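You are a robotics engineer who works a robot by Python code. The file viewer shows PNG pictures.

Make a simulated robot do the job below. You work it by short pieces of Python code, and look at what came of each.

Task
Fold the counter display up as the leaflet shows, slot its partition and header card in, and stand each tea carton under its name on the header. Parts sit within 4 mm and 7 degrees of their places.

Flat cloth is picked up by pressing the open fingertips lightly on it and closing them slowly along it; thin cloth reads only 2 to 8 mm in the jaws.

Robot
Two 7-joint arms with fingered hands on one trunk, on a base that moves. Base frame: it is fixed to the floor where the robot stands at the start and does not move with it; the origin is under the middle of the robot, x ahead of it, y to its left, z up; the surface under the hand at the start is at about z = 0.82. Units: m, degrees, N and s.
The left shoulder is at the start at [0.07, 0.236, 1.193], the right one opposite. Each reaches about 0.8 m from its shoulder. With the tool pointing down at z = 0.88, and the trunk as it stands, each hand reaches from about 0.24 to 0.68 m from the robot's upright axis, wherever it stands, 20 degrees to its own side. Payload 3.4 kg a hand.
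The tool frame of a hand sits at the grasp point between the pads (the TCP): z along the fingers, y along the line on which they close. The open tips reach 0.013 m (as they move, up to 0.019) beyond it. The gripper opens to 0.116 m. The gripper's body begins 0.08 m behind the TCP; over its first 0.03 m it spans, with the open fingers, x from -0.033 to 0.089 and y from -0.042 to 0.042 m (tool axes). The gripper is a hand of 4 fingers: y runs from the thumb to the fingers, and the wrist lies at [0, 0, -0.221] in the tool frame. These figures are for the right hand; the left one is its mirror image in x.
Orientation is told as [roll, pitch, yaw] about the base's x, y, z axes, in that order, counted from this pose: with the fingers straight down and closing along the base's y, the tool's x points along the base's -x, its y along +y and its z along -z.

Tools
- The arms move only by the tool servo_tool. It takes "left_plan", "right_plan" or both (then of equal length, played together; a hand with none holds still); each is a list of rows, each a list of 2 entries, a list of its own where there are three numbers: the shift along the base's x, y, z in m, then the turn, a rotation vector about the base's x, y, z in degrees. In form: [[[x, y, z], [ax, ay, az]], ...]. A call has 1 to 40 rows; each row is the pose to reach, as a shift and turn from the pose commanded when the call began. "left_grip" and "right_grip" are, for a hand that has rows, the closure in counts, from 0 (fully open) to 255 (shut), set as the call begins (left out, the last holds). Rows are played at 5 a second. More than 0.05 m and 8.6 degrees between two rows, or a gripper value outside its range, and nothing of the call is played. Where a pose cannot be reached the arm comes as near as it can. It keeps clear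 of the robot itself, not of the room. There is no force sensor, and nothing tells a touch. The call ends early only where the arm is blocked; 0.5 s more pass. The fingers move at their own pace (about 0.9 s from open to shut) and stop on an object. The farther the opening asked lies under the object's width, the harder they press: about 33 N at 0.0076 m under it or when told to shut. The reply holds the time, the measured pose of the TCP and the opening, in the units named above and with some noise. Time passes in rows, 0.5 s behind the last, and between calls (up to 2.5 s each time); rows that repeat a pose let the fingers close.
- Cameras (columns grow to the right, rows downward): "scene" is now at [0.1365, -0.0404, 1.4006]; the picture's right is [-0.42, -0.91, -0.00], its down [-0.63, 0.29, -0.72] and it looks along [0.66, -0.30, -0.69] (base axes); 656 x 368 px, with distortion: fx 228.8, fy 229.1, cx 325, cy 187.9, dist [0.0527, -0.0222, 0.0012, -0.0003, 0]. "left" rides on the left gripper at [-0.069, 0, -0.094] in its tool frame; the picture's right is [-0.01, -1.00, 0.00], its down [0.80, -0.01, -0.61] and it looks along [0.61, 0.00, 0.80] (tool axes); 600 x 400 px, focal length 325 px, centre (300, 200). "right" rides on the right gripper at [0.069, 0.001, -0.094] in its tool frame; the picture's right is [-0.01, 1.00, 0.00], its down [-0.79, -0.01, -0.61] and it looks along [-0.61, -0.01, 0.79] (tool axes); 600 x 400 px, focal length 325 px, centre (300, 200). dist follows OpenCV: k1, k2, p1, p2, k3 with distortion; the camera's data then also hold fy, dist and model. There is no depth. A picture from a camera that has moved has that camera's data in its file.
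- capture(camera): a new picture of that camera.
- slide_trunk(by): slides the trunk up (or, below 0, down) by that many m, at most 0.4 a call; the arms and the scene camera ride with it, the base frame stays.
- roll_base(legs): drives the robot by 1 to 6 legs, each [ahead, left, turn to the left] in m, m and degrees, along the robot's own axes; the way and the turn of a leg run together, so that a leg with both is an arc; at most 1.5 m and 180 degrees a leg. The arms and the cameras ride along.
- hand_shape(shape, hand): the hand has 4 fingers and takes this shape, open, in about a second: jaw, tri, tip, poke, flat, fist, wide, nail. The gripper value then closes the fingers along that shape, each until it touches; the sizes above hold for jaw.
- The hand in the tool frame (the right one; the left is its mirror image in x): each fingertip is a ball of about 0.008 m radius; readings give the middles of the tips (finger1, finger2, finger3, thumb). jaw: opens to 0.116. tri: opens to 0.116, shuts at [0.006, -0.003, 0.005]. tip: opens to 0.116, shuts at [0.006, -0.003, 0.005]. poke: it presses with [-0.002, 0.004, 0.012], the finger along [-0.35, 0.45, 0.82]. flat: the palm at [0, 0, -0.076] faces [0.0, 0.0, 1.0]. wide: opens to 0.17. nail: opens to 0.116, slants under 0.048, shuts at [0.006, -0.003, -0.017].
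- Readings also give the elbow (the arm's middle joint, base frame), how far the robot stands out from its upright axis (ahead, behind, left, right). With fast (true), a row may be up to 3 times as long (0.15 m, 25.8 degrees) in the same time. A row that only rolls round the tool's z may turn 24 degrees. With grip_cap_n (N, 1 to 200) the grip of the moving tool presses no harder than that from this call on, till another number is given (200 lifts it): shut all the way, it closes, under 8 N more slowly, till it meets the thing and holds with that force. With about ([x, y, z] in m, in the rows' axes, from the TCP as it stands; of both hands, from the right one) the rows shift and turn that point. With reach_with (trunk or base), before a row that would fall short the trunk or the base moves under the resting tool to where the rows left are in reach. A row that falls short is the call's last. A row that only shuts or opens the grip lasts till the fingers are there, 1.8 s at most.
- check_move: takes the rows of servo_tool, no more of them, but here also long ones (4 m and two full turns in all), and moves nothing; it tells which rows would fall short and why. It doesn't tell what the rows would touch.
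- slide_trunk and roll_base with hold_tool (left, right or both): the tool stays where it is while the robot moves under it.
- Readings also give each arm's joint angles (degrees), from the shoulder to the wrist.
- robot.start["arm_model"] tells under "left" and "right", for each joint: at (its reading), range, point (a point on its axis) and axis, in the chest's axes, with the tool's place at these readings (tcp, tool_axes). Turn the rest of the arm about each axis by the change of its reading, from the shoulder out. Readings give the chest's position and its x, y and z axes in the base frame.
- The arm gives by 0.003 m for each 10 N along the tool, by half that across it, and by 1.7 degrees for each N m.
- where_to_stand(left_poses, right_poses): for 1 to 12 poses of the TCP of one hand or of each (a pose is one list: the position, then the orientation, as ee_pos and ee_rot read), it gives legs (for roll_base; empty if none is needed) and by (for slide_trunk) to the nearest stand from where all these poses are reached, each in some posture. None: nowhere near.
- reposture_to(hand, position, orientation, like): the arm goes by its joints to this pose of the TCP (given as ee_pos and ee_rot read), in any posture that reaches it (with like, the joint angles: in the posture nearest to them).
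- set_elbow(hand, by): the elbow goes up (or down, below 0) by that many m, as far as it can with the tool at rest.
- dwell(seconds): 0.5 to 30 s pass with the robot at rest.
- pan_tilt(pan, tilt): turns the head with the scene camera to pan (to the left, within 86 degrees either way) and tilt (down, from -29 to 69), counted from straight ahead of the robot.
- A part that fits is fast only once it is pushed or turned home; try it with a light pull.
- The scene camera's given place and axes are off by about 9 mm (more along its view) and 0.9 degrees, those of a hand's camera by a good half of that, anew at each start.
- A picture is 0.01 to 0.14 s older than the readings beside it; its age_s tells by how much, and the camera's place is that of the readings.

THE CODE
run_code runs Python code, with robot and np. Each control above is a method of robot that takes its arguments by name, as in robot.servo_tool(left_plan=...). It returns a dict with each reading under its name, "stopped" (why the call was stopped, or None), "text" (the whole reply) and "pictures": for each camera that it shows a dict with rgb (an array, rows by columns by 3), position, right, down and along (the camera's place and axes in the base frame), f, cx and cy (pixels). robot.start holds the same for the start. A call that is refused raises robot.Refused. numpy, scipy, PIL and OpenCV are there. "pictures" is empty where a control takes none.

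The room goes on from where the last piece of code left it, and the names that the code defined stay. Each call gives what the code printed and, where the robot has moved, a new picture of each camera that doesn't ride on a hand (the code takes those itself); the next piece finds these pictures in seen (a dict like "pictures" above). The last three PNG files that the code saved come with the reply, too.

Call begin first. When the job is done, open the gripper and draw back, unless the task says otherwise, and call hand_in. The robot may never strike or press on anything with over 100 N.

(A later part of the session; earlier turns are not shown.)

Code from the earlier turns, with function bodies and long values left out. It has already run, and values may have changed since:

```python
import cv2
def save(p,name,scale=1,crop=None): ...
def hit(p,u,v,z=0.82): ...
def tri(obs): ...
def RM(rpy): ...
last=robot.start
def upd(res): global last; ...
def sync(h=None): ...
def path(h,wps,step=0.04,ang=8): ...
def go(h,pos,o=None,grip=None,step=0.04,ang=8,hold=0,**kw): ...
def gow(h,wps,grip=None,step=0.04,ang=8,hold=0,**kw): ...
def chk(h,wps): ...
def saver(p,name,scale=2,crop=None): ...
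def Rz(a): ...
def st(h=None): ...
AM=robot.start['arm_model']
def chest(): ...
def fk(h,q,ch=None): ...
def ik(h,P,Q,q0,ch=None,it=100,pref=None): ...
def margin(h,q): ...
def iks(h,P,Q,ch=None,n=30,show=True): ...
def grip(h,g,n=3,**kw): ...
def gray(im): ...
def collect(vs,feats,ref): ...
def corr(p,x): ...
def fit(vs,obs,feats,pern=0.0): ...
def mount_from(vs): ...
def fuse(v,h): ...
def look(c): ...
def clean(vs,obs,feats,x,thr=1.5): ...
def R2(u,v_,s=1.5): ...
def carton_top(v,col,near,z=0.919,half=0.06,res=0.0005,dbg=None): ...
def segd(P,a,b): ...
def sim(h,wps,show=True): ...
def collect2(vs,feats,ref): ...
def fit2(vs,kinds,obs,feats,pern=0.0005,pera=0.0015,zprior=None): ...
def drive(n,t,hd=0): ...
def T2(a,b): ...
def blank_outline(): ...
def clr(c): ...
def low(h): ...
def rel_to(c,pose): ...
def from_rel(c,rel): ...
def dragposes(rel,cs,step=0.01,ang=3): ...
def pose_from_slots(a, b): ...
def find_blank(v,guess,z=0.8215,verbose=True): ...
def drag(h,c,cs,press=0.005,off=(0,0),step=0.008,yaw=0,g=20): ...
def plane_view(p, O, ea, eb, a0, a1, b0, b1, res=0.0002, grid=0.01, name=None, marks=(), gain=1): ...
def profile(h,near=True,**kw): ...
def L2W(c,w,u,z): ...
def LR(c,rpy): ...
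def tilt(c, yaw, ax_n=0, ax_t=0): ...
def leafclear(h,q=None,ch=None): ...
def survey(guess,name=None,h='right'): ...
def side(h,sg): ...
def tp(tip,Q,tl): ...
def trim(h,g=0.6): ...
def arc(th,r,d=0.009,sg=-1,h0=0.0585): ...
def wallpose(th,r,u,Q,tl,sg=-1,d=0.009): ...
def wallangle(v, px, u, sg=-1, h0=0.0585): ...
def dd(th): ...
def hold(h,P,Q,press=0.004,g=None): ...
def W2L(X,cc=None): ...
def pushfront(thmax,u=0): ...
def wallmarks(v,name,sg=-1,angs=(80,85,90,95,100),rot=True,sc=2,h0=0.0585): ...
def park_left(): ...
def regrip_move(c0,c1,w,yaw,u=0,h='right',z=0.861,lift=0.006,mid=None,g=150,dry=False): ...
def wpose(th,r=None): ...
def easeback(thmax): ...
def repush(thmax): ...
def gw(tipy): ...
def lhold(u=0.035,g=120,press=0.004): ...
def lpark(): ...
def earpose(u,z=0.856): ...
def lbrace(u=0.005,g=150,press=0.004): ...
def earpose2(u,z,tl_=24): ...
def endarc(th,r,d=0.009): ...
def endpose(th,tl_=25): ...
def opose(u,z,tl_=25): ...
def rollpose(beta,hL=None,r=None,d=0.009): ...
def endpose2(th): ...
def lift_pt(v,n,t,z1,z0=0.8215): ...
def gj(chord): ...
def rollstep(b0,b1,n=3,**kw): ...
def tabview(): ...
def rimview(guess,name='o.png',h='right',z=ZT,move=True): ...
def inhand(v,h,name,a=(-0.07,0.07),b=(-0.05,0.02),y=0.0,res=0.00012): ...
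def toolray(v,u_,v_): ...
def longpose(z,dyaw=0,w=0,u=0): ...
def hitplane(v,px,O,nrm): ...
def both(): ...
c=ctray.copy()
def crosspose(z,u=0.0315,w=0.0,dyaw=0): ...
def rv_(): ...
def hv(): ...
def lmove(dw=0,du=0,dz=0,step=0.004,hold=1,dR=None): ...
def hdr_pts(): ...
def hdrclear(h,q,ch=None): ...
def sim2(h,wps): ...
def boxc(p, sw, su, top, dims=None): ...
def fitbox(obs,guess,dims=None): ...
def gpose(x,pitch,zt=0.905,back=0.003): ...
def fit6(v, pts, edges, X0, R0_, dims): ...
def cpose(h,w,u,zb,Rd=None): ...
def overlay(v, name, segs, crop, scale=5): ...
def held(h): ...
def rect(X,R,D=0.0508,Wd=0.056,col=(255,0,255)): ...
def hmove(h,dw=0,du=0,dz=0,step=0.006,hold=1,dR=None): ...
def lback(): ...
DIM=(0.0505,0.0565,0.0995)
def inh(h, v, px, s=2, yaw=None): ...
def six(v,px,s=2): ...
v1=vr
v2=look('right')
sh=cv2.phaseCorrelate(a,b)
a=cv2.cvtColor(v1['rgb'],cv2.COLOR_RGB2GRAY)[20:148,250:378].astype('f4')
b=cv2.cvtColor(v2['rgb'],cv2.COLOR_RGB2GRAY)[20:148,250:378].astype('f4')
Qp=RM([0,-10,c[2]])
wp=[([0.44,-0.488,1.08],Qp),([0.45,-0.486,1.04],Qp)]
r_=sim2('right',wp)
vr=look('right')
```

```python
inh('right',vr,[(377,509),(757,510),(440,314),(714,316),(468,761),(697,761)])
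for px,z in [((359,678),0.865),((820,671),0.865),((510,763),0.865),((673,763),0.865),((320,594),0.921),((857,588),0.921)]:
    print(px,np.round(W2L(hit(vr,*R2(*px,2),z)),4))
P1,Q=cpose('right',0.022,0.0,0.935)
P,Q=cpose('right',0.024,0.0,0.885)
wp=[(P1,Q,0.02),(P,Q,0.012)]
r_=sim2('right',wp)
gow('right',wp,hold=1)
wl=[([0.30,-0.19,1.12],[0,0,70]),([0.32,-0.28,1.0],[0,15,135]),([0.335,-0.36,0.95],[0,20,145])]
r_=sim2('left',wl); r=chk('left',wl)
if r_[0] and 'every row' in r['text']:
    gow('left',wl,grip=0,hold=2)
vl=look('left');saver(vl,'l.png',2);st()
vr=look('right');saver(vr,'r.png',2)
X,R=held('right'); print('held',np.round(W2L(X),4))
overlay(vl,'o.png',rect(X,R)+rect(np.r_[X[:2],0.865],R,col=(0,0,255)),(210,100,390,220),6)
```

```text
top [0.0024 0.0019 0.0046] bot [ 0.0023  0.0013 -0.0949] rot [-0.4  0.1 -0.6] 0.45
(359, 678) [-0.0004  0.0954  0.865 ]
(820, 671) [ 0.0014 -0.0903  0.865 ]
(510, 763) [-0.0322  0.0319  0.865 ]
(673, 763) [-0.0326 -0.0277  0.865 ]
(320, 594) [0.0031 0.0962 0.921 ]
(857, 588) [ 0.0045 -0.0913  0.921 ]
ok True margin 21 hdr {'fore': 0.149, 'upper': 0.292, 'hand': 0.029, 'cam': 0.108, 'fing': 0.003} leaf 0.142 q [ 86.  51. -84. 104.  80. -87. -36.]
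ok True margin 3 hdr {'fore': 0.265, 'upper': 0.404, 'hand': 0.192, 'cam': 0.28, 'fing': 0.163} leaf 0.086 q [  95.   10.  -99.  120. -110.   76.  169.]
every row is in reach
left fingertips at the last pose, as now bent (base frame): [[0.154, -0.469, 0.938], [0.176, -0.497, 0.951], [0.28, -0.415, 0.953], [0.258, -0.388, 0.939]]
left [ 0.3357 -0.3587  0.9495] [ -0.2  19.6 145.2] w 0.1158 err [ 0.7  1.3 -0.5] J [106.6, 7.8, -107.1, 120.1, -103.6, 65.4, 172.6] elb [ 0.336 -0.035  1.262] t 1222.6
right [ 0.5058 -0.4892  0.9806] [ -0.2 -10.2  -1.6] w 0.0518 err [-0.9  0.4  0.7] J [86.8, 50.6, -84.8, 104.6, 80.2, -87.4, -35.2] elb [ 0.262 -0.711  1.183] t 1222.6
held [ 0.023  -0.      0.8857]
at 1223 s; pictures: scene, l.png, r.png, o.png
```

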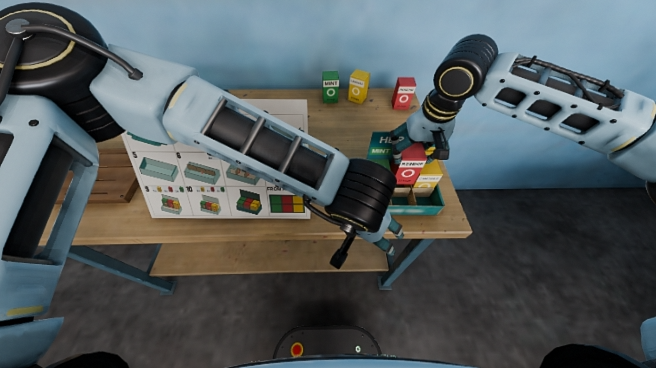

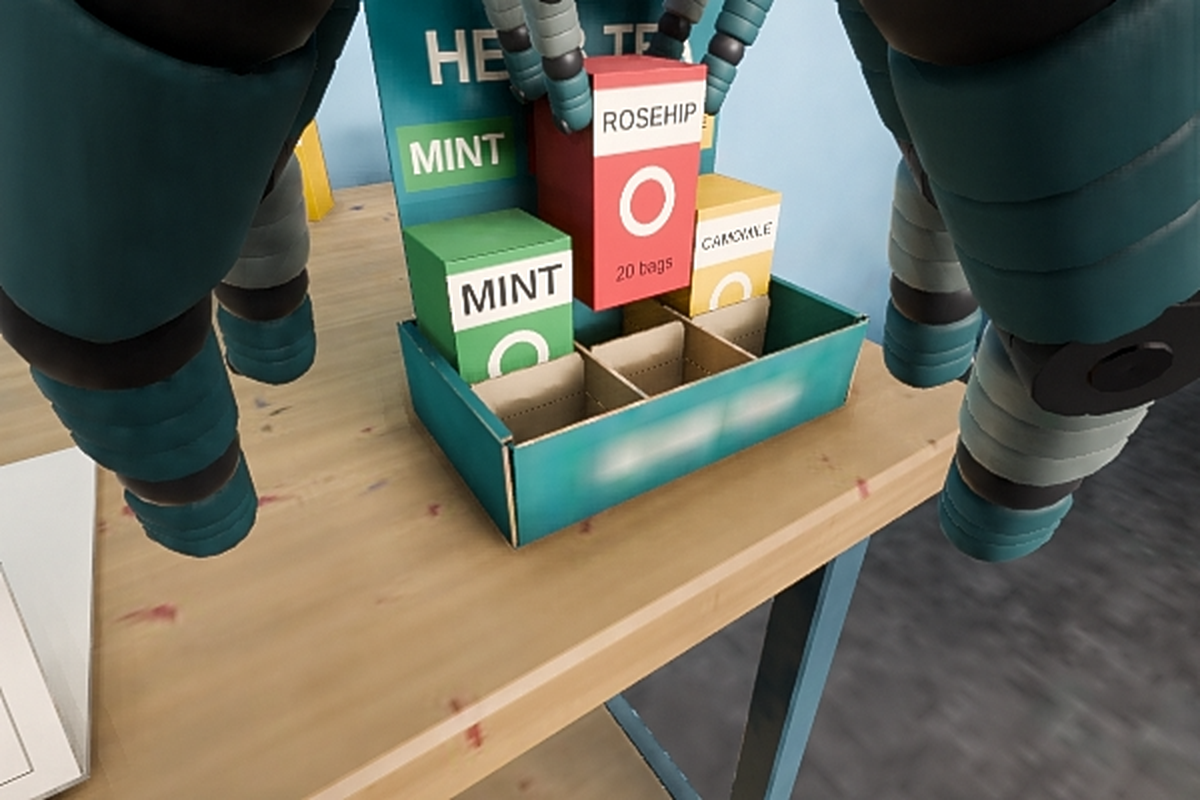

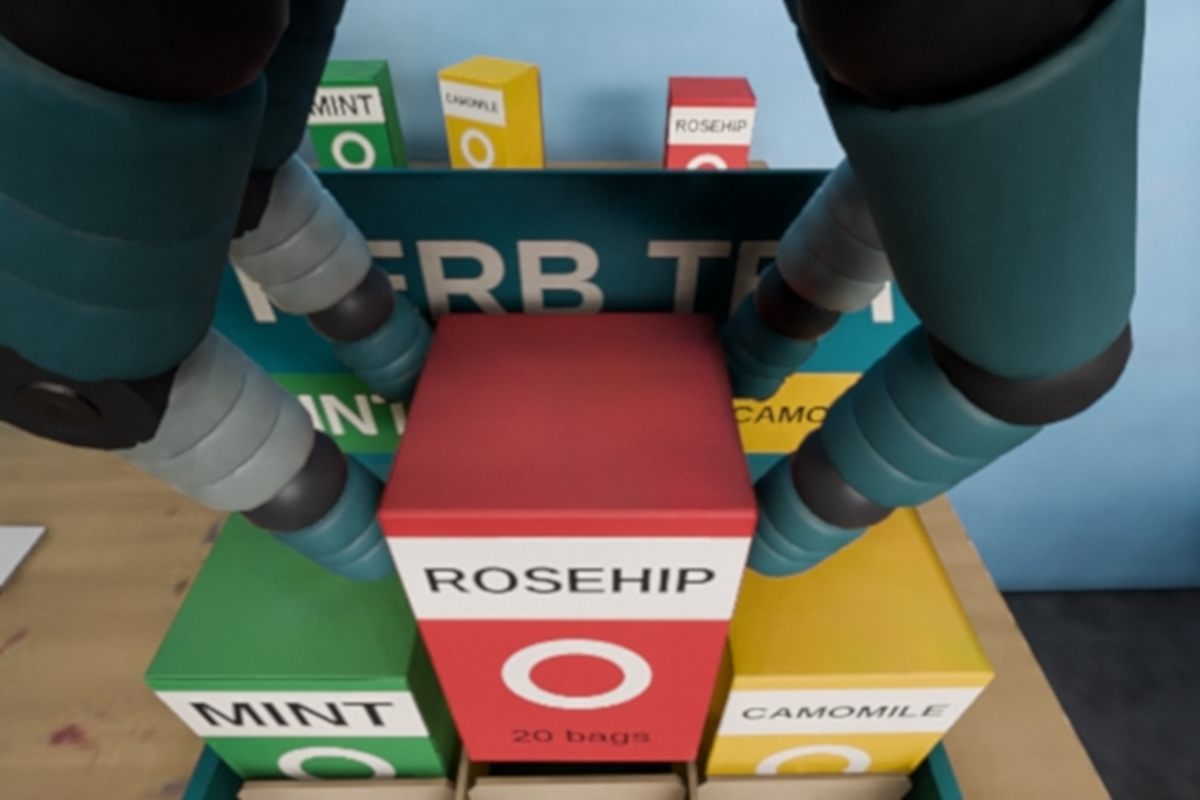

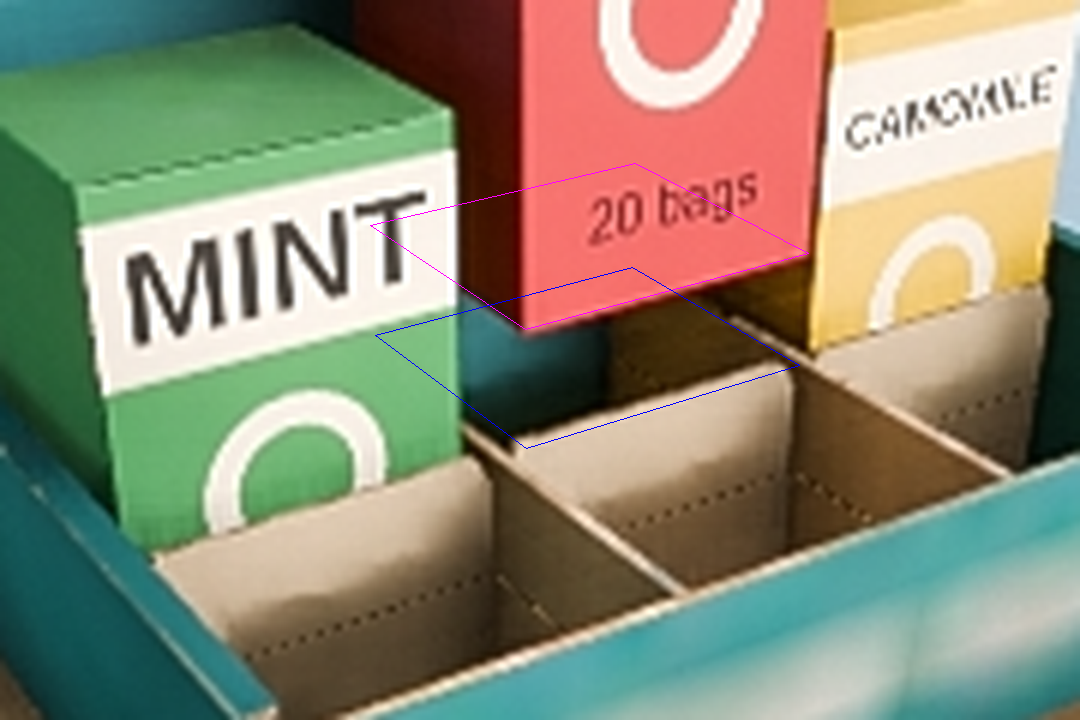

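```python
print(hmove('right',dw=0.0048,du=0.001,dz=-0.013))
vr=look('right');saver(vr,'r0.png',2)
for k in range(4):
    e=hmove('right',dz=-0.004); print(np.round(e,1))
    if e[2]>2.6: break
vl=look('left');saver(vl,'l.png',4,crop=(170,230,420,400))
vr=look('right');saver(vr,'r.png',2)
X,R=held('right'); print('held',np.round(W2L(X),4),low('right'))
```

```text
[-0.3545  1.568   0.2373]
[-1.1  2.9  0.7]
[-1.6  2.1  0.6]
[0.1 1.9 0.7]
[ 0.   2.4 -0.1]
held [0.0286 0.0031 0.8559] 0.9347842041919869
at 1227 s; pictures: scene, r0.png, l.png, r.png
```

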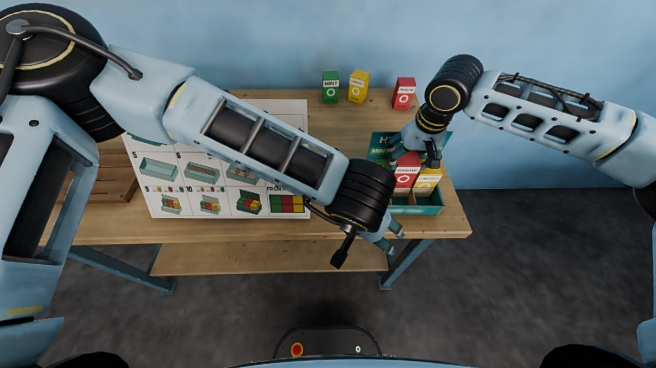

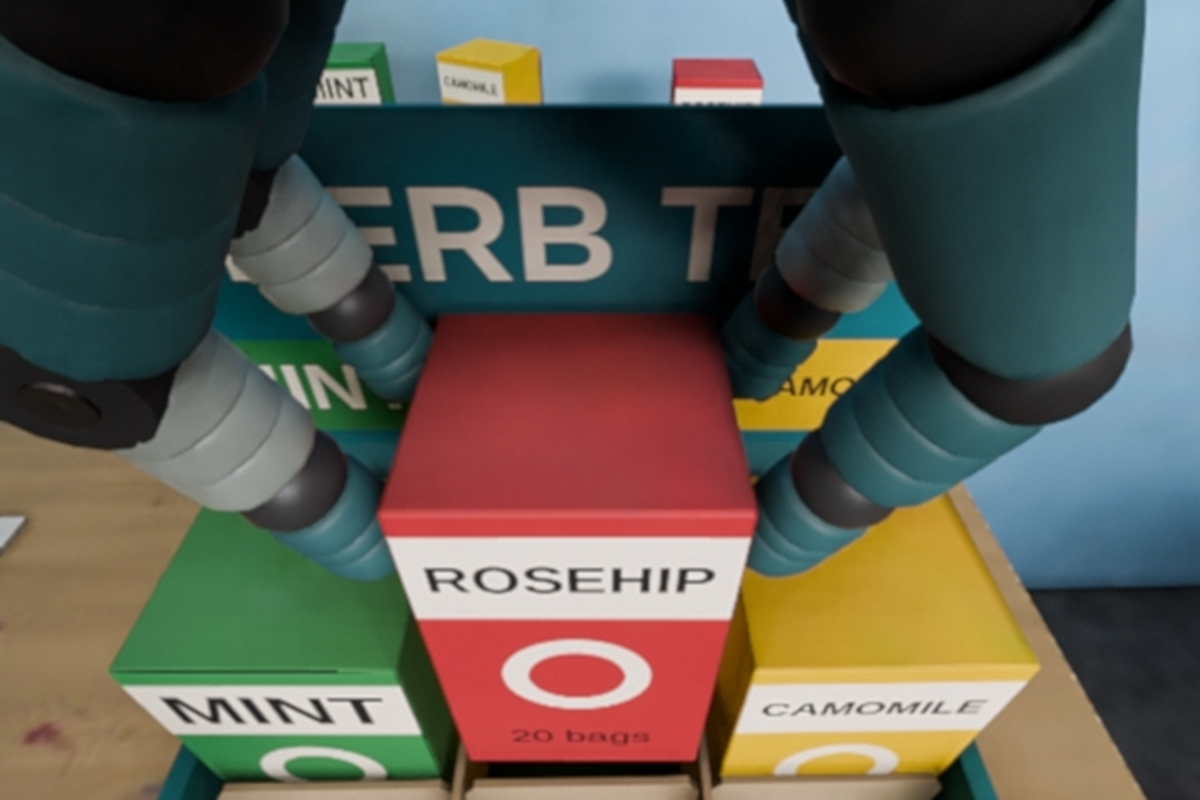

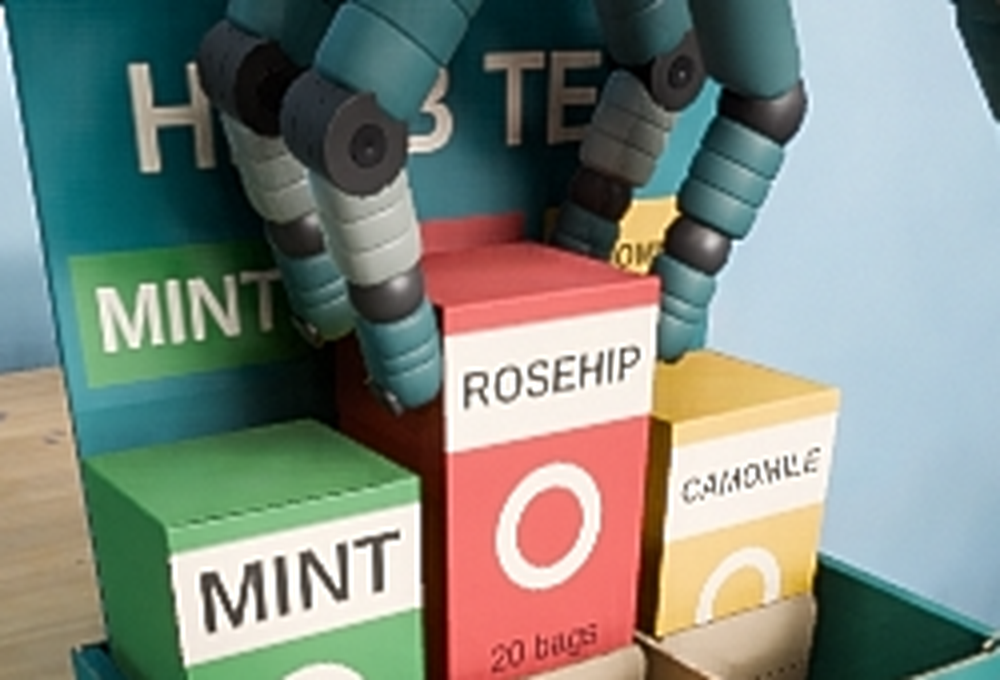

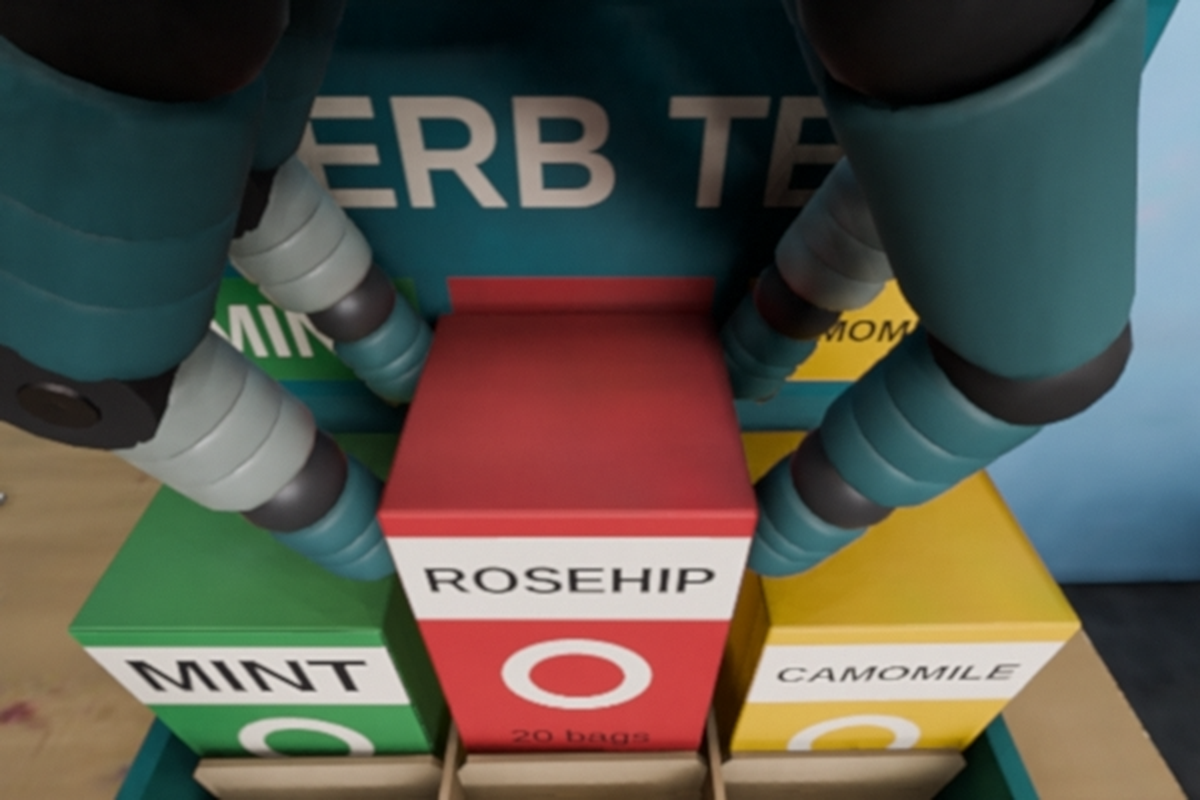

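```python
e=hmove('right',dz=-0.008,du=-0.001); print(np.round(e,1),low('right'))
e=hmove('right',dz=-0.004); print(np.round(e,1),low('right'),np.round(W2L(held('right')[0]),4))
vl=look('left');saver(vl,'l.png',4,crop=(170,200,420,400))
grip('right',122,n=5); print(last['right_grip_width'])
vl=look('left');saver(vl,'l2.png',4,crop=(170,200,420,400))
hmove('right',dw=-0.012,dz=0.04,step=0.012)
vr=look('right');saver(vr,'r.png',2)
```

```text
[-1.8  2.4  1.3] 0.928184204191987
[-1.7  1.6  0.9] 0.923814151566744 [0.0268 0.0013 0.8449]
0.0597
at 1231 s; pictures: scene, l.png, l2.png, r.png
```

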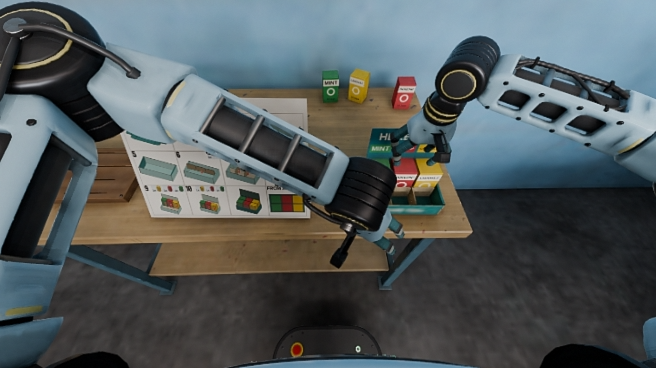

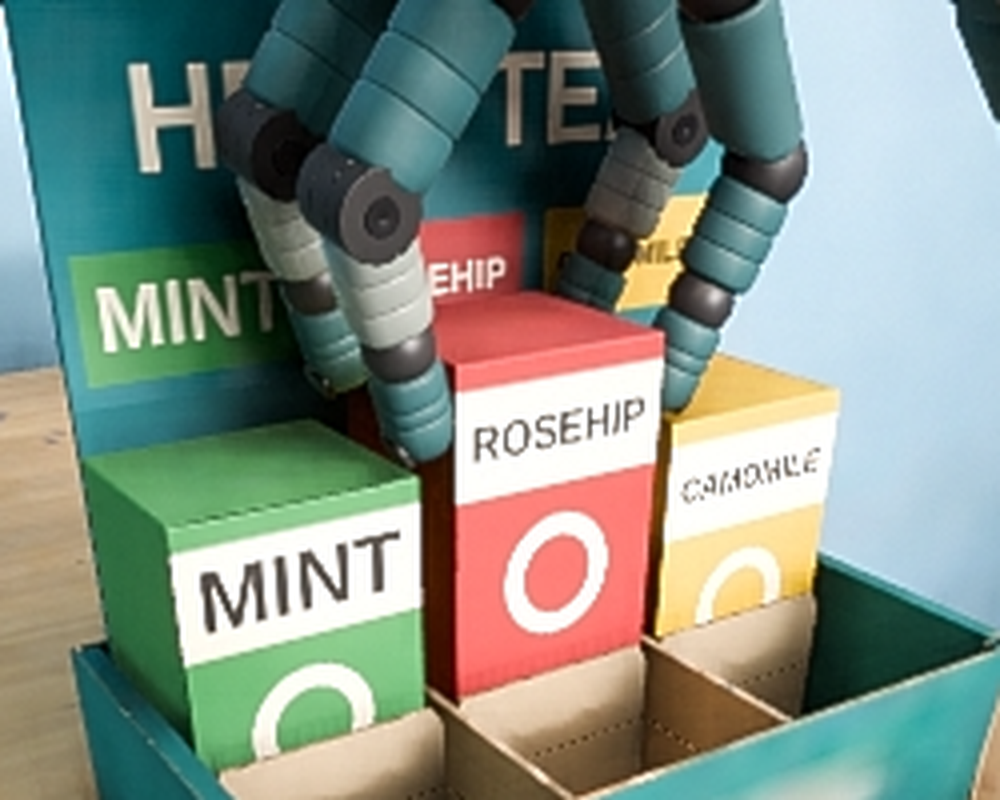

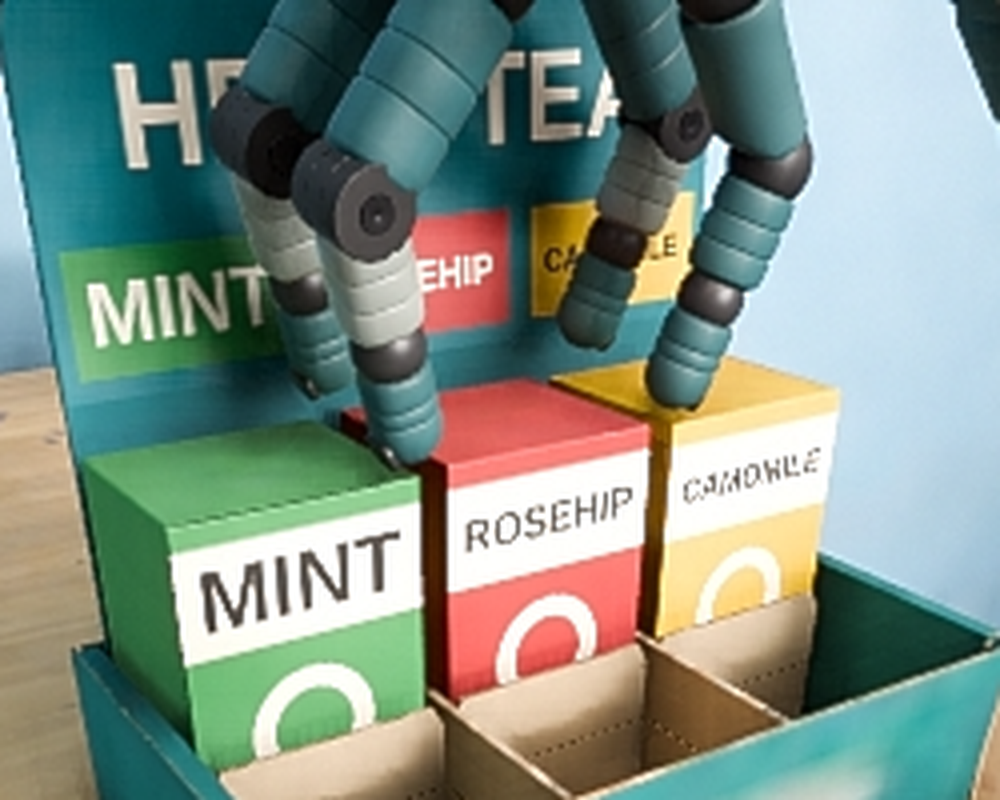

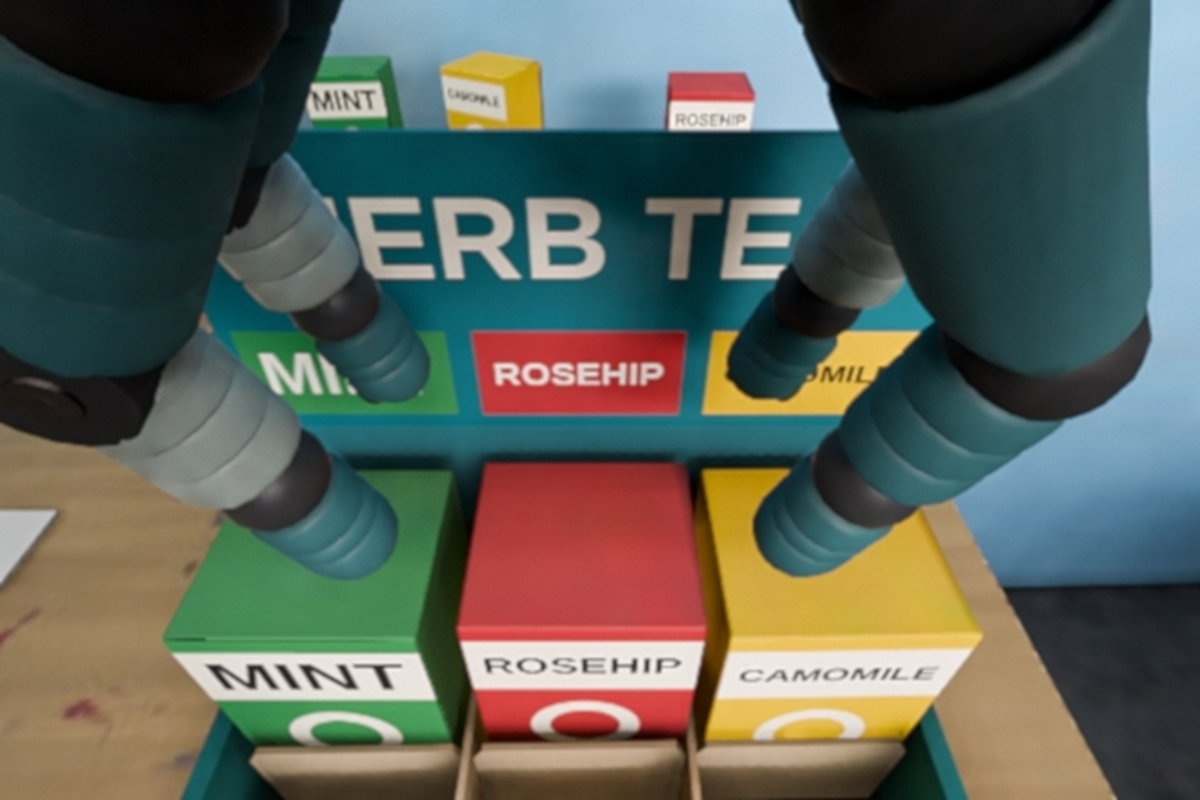

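```python
vl=look('left');saver(vl,'l.png',6,crop=(200,200,400,330))
saver(vr,'r.png',3,crop=(90,0,530,200))
```

```text
at 1231 s; pictures: l.png, r.png
```

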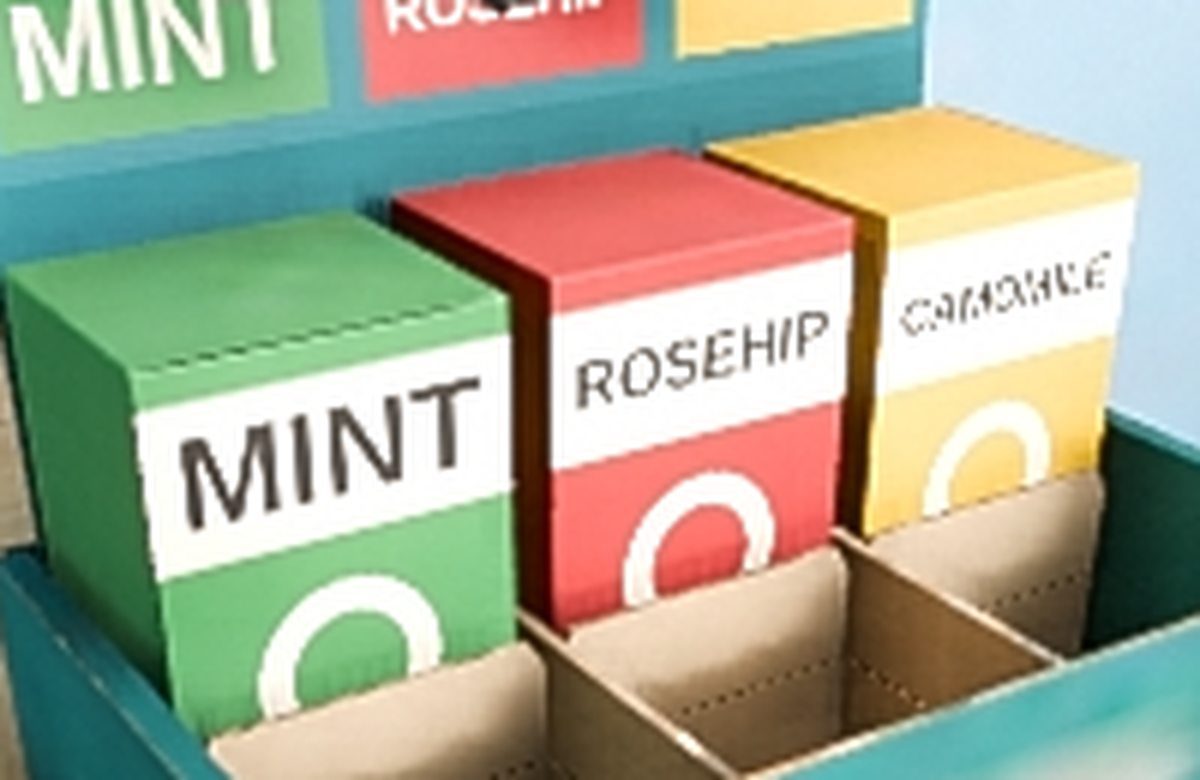

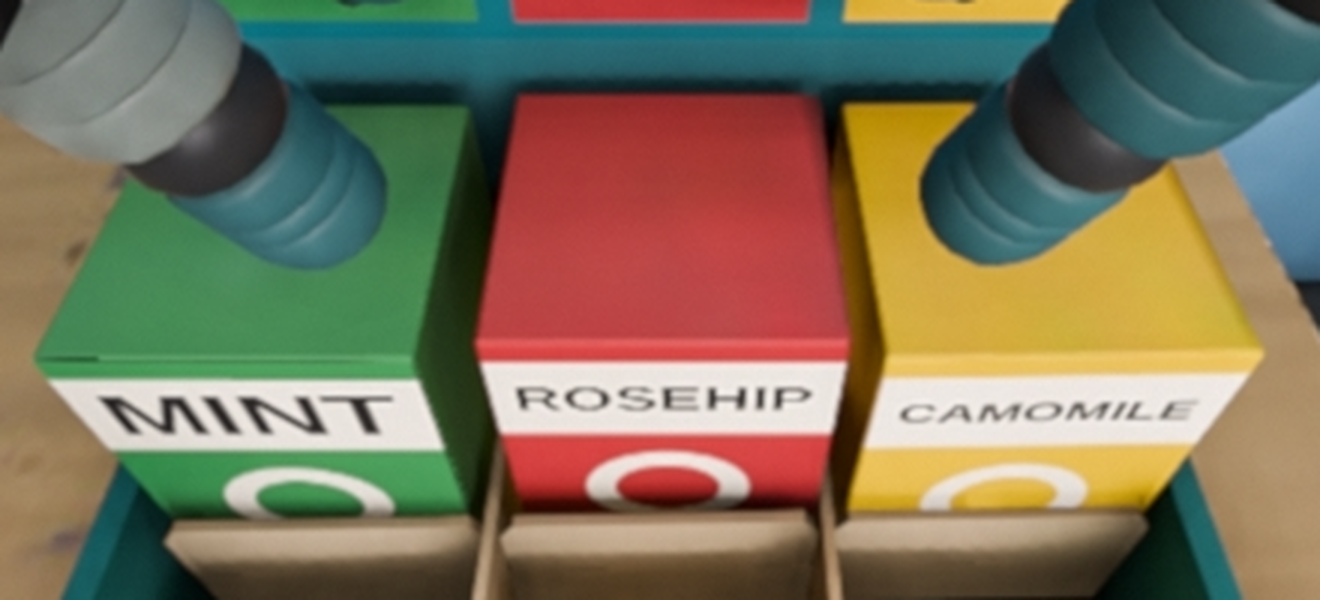

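```python
def cp(p,crop,s): return crop[2]-p[0]/s,crop[3]-p[1]/s
cl=(200,200,400,330);cr=(90,0,530,200)
for nm,pl,pr in [('gFL',(131,373),(35,357)),('gFR',(508,291),(413,357)),('rFL',(551,279),(477,340)),('rFR',(852,214),(849,338)),('yFL',(889,217),(885,353)),('yFR',(1139,162),(1265,349)),('gRR',(345,210),(470,104)),('rRL',(391,197),(518,94)),('rRR',(671,149),(818,94)),('yRL',(704,147),(843,102))]:
    X,res_=tri([(vl,)+cp(pl,cl,6),(vr,)+cp(pr,cr,3)]); print(nm,np.round(W2L(X),4),res_)
```

```text
gFL [0.0032 0.0943 0.9211] [array([0.1, 0.1]), array([-0.2, -0.2])]
gFR [0.0028 0.0368 0.922 ] [array([0., 0.]), array([-0.1, -0.1])]
rFL [0.0059 0.0278 0.9214] [array([0.1, 0.1]), array([-0.2, -0.2])]
rFR [ 0.0058 -0.0291  0.9223] [array([0.2, 0.1]), array([-0.3, -0.3])]
yFL [ 0.0035 -0.0346  0.9216] [array([0.5, 0.1]), array([-0.8, -0.8])]
yFR [ 0.0041 -0.092   0.922 ] [array([0.3, 0. ]), array([-0.8, -0.5])]
gRR [0.0546 0.0372 0.9211] [array([-0., -0.]), array([0., 0.])]
rRL [0.0564 0.0281 0.9216] [array([0.2, 0.2]), array([-0.3, -0.4])]
rRR [ 0.0571 -0.0292  0.9213] [array([-0., -0.]), array([0., 0.])]
yRL [ 0.0541 -0.0339  0.9219] [array([0.3, 0.2]), array([-0.5, -0.5])]
at 1231 s; pictures: none, as the robot has not moved
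```

```python
go('left',[0.32,-0.28,1.0],[0,15,135]); lback()
gow('right',[([0.43,-0.50,1.06],None),([0.36,-0.54,1.14],[0,0,0]),([0.29,-0.54,1.15],[0,0,0])])
drive(0.0,-1.0)
print(last['stands out'])
vs=look('scene');save(vs,'s.png',2);st()
```

```text
base (array([ 0.0005, -1.0206]), 0.3000000000000007, 1.1922)
[0.386, 0.263, 0.54, 0.56]
left [ 0.2883 -0.8049  1.1589] [-0.4 -0.2  0.8] w 0.1158 err [0. 0. 0.] J [112.1, 65.7, -70.3, 131.8, -54.6, 111.4, -14.5] elb [ 0.192 -0.544  1.252] t 1243.5
right [ 0.2933 -1.2731  1.151 ] [-0.1  0.   0.9] w 0.0598 err [0. 0. 0.] J [106.2, 73.9, -65.9, 132.2, 122.2, -114.9, -24.1] elb [ 0.163 -1.509  1.231] t 1243.5
at 1243 s; pictures: scene, s.png
```

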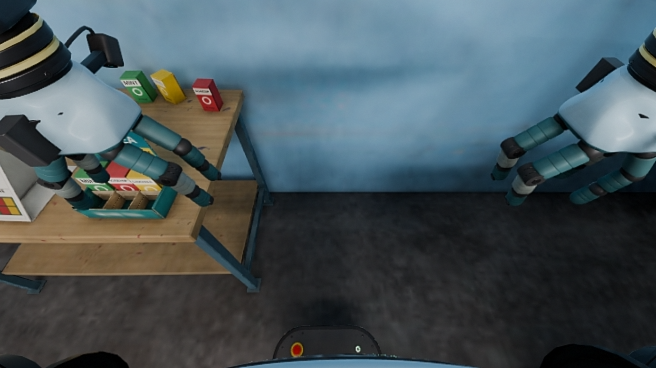

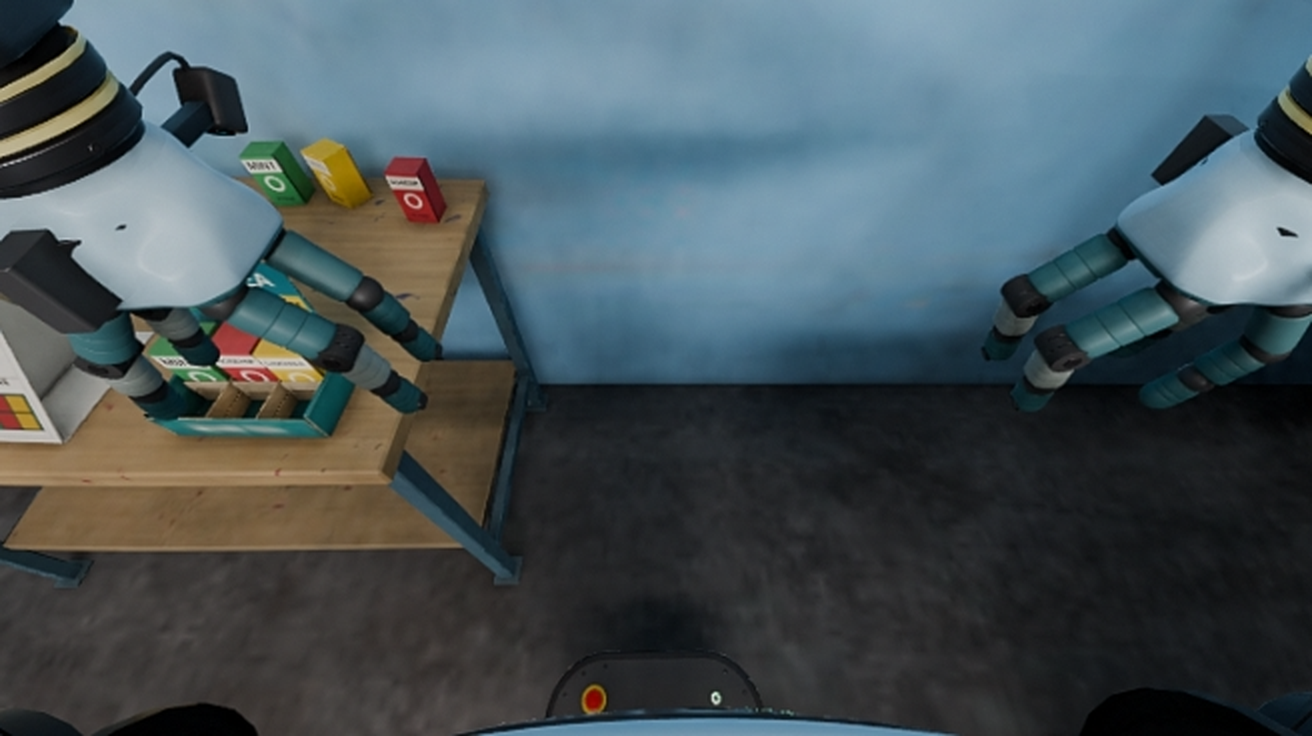

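```python
print(hit(vs,520/2,585/2,0.0))
drive(0.55,-0.98)
wp=[([0.88,-0.60,1.14],[0,-8,-5]),([0.945,-0.42,1.04],[0,-16,-20])]
r_=sim2('left',wp); r=chk('left',wp)
if r_[0] and r_[1]>0.03 and 'every row' in r['text']:
    gow('left',wp,grip=0,step=0.03,hold=2)
vl=look('left');save(vl,'l.png',2);st()
```

```text
[ 0.3895 -0.658   0.    ]
base (array([ 0.5579, -0.981 ]), -0.10000000000000142, 1.1921)
ok False margin 3 hdr {'fore': 0.089, 'upper': 0.084, 'hand': 0.342, 'cam': 0.436, 'fing': 0.326} leaf 0.183 q [ 150.  106. -126.   95.  -95.   99. -117.]
every row is in reach
left fingertips at the last pose, as now bent (base frame): [[0.838, -0.638, 1.04], [0.809, -0.617, 1.03], [0.73, -0.722, 1.031], [0.758, -0.743, 1.04]]
left [ 0.8459 -0.7639  1.1594] [-0.4 -0.2  0.8] w 0.1158 err [0. 0. 0.] J [112.1, 65.7, -70.2, 131.8, -54.5, 111.4, -14.5] elb [ 0.75  -0.503  1.249] t 1247.3
right [ 0.8508 -1.2327  1.1517] [-0.1  0.   0.9] w 0.0598 err [0. 0. 0.] J [106.2, 73.9, -65.8, 132.3, 122.3, -114.9, -24.1] elb [ 0.725 -1.471  1.232] t 1247.3
at 1247 s; pictures: scene, l.png
```

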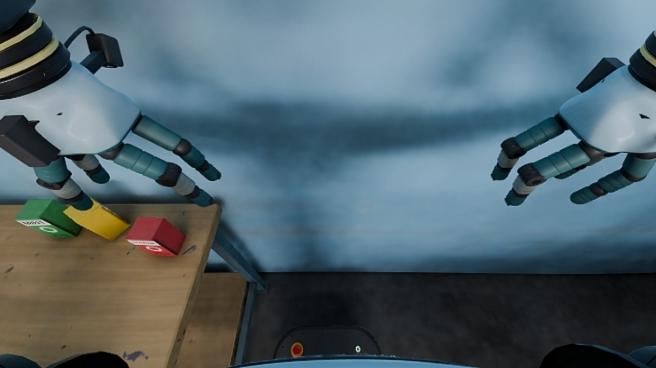

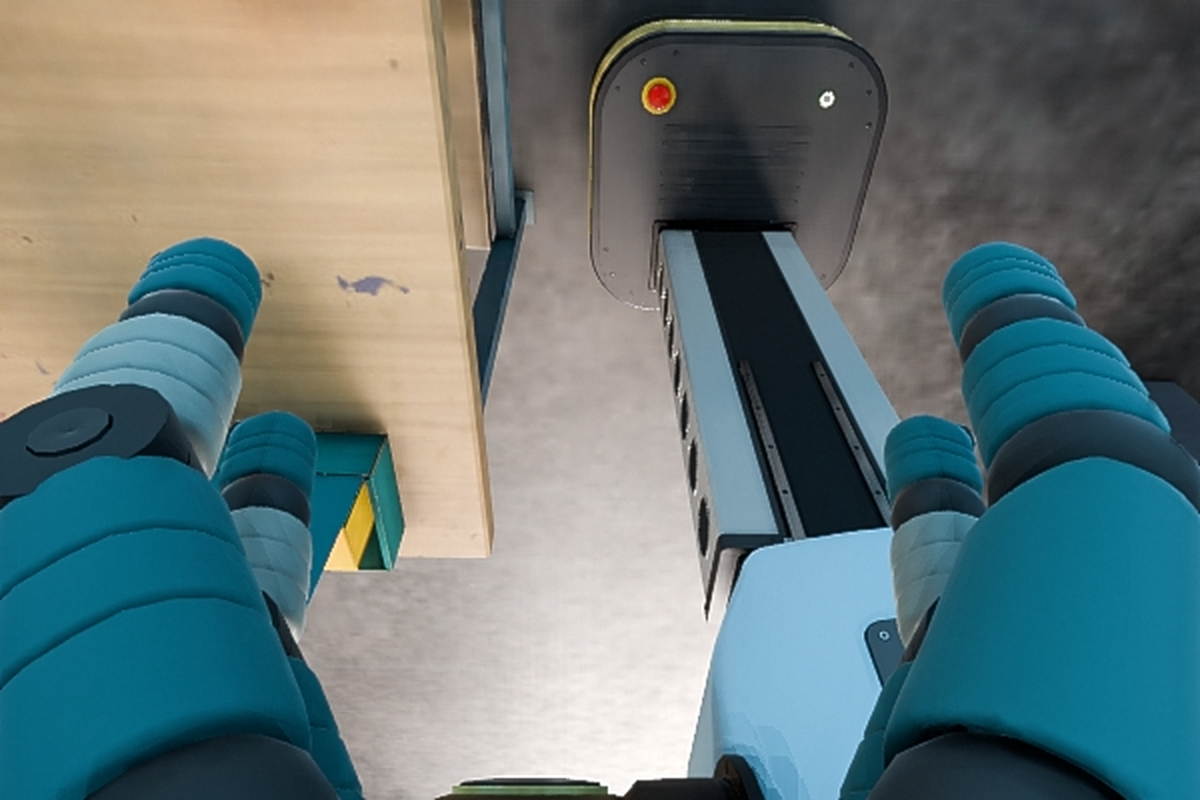

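```python
print(AM['left']['range'])
for nm,P,o in [('yellow',[0.952,-0.42,0.905],[0,-16,-28]),('mint',[0.952,-0.315,0.905],[0,-16,0]),('red',[0.906,-0.584,0.915],[0,-5,-4])]:
    print(nm); out=iks('left',P,RM(o),n=40,show=False)
    for q in out[:6]: print(np.round(q),'m',round(margin('left',q)),'elb',np.round(fk('left',q)[2][3],3),min(hdrclear('left',q).values()),min(leafclear('left',q).values()))
q=np.array(last['left_joint angles'],float)
for P,Q in path('left',wp):
    q,ok=ik('left',P,Q,q); print(ok,np.round(P,3),np.round(q),np.round(fk('left',q)[2][3],3))
```

```text
[[-66.0, 170.0], [-23.0, 147.0], [-147.0, 147.0], [2.0, 144.0], [-164.0, 164.0], [-115.0, 115.0], [-172.0, 172.0]]
yellow
[ 67.  99. -83.  90. 104. -62.  49.] m 48 elb [ 0.614 -0.465  1.2  ] 0.145 0.198
[ 83.  99. -97.  90. 102. -64.  49.] m 48 elb [ 0.611 -0.465  1.19 ] 0.134 0.193
[ 14. 105. -42.  90. 119. -52.  44.] m 42 elb [ 0.633 -0.47   1.247] 0.17 0.228
[  92.   99. -105.   90.  -80.   65. -130.] m 42 elb [ 0.61  -0.465  1.184] 0.128 0.191
[  65.   99.  -82.   90.  -75.   61. -131.] m 41 elb [ 0.614 -0.465  1.201] 0.146 0.199
[  64.   99.  -81.   90.  -75.   61. -131.] m 41 elb [ 0.614 -0.465  1.202] 0.146 0.199
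mint
[  76.   94.  -91.   70.  -76.   62. -118.] m 53 elb [ 0.635 -0.465  1.188] 0.143 0.193
[  60.   94.  -77.   70.  -75.   61. -118.] m 53 elb [ 0.636 -0.465  1.193] 0.147 0.195
[  39.   95.  -59.   70.  -72.   59. -118.] m 52 elb [ 0.638 -0.465  1.199] 0.15 0.197
[  86.   94. -101.   70.  103.  -62.   63.] m 46 elb [ 0.634 -0.465  1.186] 0.14 0.192
[-18.  74.  25.  70.  81. -76.  63.] m 39 elb [ 0.63  -0.473  1.125] 0.087 0.184
[ 95.  23. 108.  70. -85. -73.  -6.] m 39 elb [ 0.866 -0.606  1.204] 0.197 0.287
red
[ 107.  100. -117.  127.   79.  -79.  114.] m 17 elb [ 0.608 -0.466  1.173] 0.117 0.187
[ 46. 100. -61. 127. -95.  70. -64.] m 17 elb [ 0.617 -0.466  1.218] 0.155 0.208
[ 104.  100. -114.  127. -100.   79.  -66.] m 17 elb [ 0.608 -0.466  1.176] 0.12 0.188
[ -33.   69.   30.  127. -108.   92.  -69.] m 17 elb [ 0.601 -0.479  1.109] 0.057 0.185
[-10. 130. -22. 127. 108. -38. 111.] m 17 elb [ 0.681 -0.523  1.352] 0.197 0.346
[ 26. 103. -43. 127. -92.  65. -64.] m 17 elb [ 0.624 -0.469  1.241] 0.166 0.224
True [ 0.853 -0.731  1.156] [114.  73. -73. 132. -57. 112. -23.] [ 0.72  -0.486  1.243]
True [ 0.86  -0.698  1.152] [121.  80. -81. 132. -61. 112. -33.] [ 0.689 -0.475  1.235]
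True [ 0.866 -0.666  1.148] [137.  86. -99. 131. -64. 112. -43.] [ 0.662 -0.469  1.225]
False [ 0.873 -0.633  1.144] [ 167.   89. -131.  128.  -69.  112.  -51.] [ 0.649 -0.467  1.214]
False [ 0.88 -0.6   1.14] [ 167.   91. -132.  125.  -75.  112.  -58.] [ 0.647 -0.466  1.201]
False [ 0.891 -0.57   1.123] [ 167.   96. -135.  121.  -81.  112.  -68.] [ 0.643 -0.466  1.179]
False [ 0.902 -0.54   1.107] [ 167.  101. -136.  117.  -87.  112.  -79.] [ 0.638 -0.467  1.156]
True [ 0.912 -0.51   1.09 ] [ 152.  106. -121.  115.  -91.  111.  -89.] [ 0.614 -0.47   1.14 ]
True [ 0.923 -0.48   1.073] [ 151.  107. -122.  109.  -94.  108.  -99.] [ 0.611 -0.471  1.135]
True [ 0.934 -0.45   1.057] [ 151.  107. -124.  102.  -95.  104. -108.] [ 0.611 -0.471  1.134]
True [ 0.945 -0.42   1.04 ] [ 150.  106. -126.   95.  -95.   99. -117.] [ 0.614 -0.47   1.138]
at 1247 s; pictures: none, as the robot has not moved
```

```python
upd(robot.slide_trunk(by=0.06)); sync()
wp=[([0.88,-0.72,1.08],[0,0,0]),([0.945,-0.42,1.04],[0,-16,-20])]
r_=sim2('left',wp); r=chk('left',wp)
if r_[0] and r_[1]>0.03 and 'every row' in r['text']:
    gow('left',wp,grip=0,step=0.03,hold=2)
vl=look('left');save(vl,'l.png',2);st()
```

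```text
ok True margin 5 hdr {'fore': 0.191, 'upper': 0.186, 'hand': 0.337, 'cam': 0.432, 'fing': 0.327} leaf 0.222 q [  91.  103.  -91.   96.  -83.   76. -118.]
every row is in reach
left fingertips at the last pose, as now bent (base frame): [[0.836, -0.637, 1.042], [0.807, -0.615, 1.031], [0.727, -0.72, 1.032], [0.756, -0.742, 1.041]]
left [ 0.945  -0.4216  1.0389] [  0.1 -15.8 -19.8] w 0.1158 err [-0.  -1.6 -1.1] J [86.7, 103.5, -86.1, 96.0, -81.8, 76.5, -118.4] elb [ 0.588 -0.473  1.25 ] t 1253.6
right [ 0.8527 -1.2321  1.2106] [-0.2  0.1  0.9] w 0.0598 err [-0.6  1.1 -0.3] J [107.8, 73.4, -66.7, 131.3, 122.9, -115.5, -24.2] elb [ 0.722 -1.47   1.287] t 1253.6
at 1254 s; pictures: scene, l.png
```

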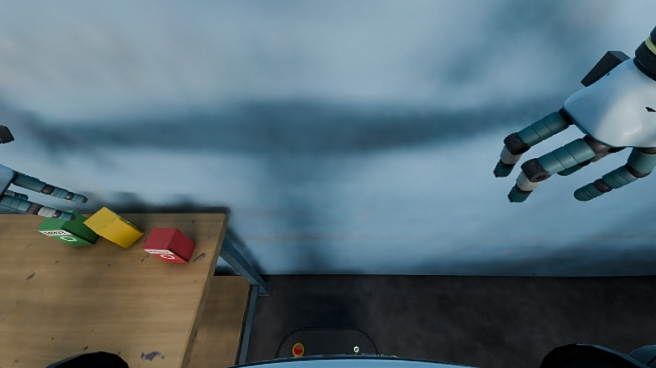

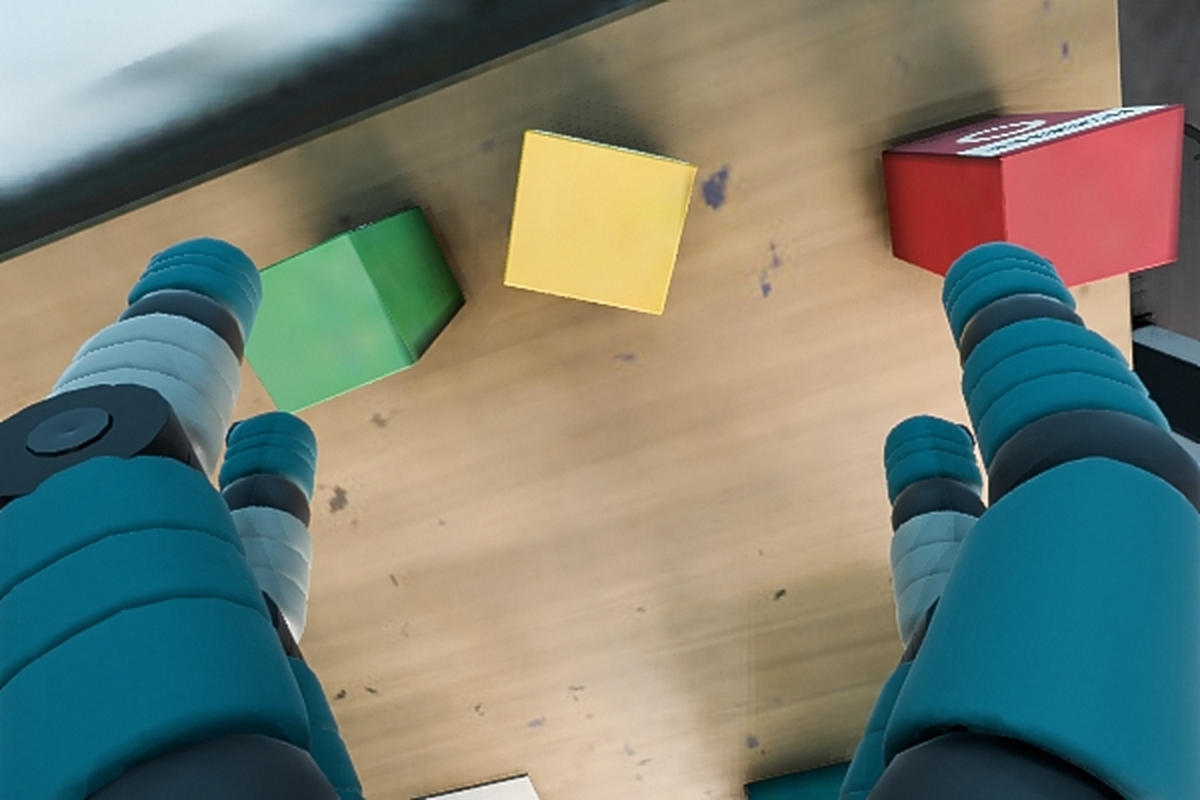

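```python
def ob(v,l,s=2): return [(v,(p[0]/s,p[1]/s))+k for p,k in l]
xy2=fitbox(ob(vl,[((526,131),(1,1,1)),((697,167),(1,-1,1)),((662,314),(-1,-1,1)),((504,284),(-1,1,1))]),[0.955,-0.42,-28],DIM)
xg3=fitbox(ob(vl,[((350,232),(1,-1,1)),((414,364),(-1,-1,1)),((418,207),(1,-1,0)),((466,299),(-1,-1,0))]),[0.955,-0.315,0],DIM)
xr3=fitbox(ob(vl,[((1001,156),(1,1,1)),((1184,105),(1,-1,1)),((1176,260),(-1,-1,1)),((883,152),(1,1,0)),((893,256),(-1,1,0))]),[0.908,-0.584,0],DIM)
P,Q=gpose(xy2,-14,zt=0.906,back=0.003)
wp=[(P+[0,0,0.055],Q),(P,Q,0.012)]
r_=sim2('left',wp)
# fingertip clearance to the mint carton at opening 0.08
for x in (-0.019,0.019):
    T_=P+Q@np.array([x,0.048,0.005]); T2=P+Q@np.array([x,-0.048,0.005])
    for T__ in (T_,T2): print(np.round(Rz(-xg3[2])@(T__-np.r_[xg3[:2],0]),3))
gow('left',wp[:1],grip=75,hold=2)
vl=look('left');save(vl,'l.png',2);st()
```

```text
[  0.9592  -0.4246 -30.7305] rms 0.43
[ 0.9604 -0.3153  1.2038] rms 0.96
[ 0.9086 -0.5839 -4.0107] rms 0.41
ok True margin 38 hdr {'fore': 0.192, 'upper': 0.187, 'hand': 0.332, 'cam': 0.426, 'fing': 0.352} leaf 0.222 q [  78.   93. -101.   85.  -77.   57. -134.]
[ 0.036 -0.077  0.906]
[-0.015 -0.159  0.906]
[ 0.005 -0.058  0.897]
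[-0.046 -0.139  0.897]
left [ 0.9575 -0.4222  0.9617] [  0.  -14.1 -30.7] w 0.0779 err [0.8 0.9 0.7] J [80.3, 97.1, -93.4, 89.2, -79.1, 66.2, -132.0] elb [ 0.623 -0.469  1.244] t 1255.1
right [ 0.8535 -1.2316  1.2109] [-0.2  0.1  0.9] w 0.0598 err [0.1 1.6 0. ] J [107.8, 73.3, -66.7, 131.4, 123.0, -115.4, -24.0] elb [ 0.722 -1.47   1.287] t 1255.1
at 1255 s; pictures: scene, l.png
```

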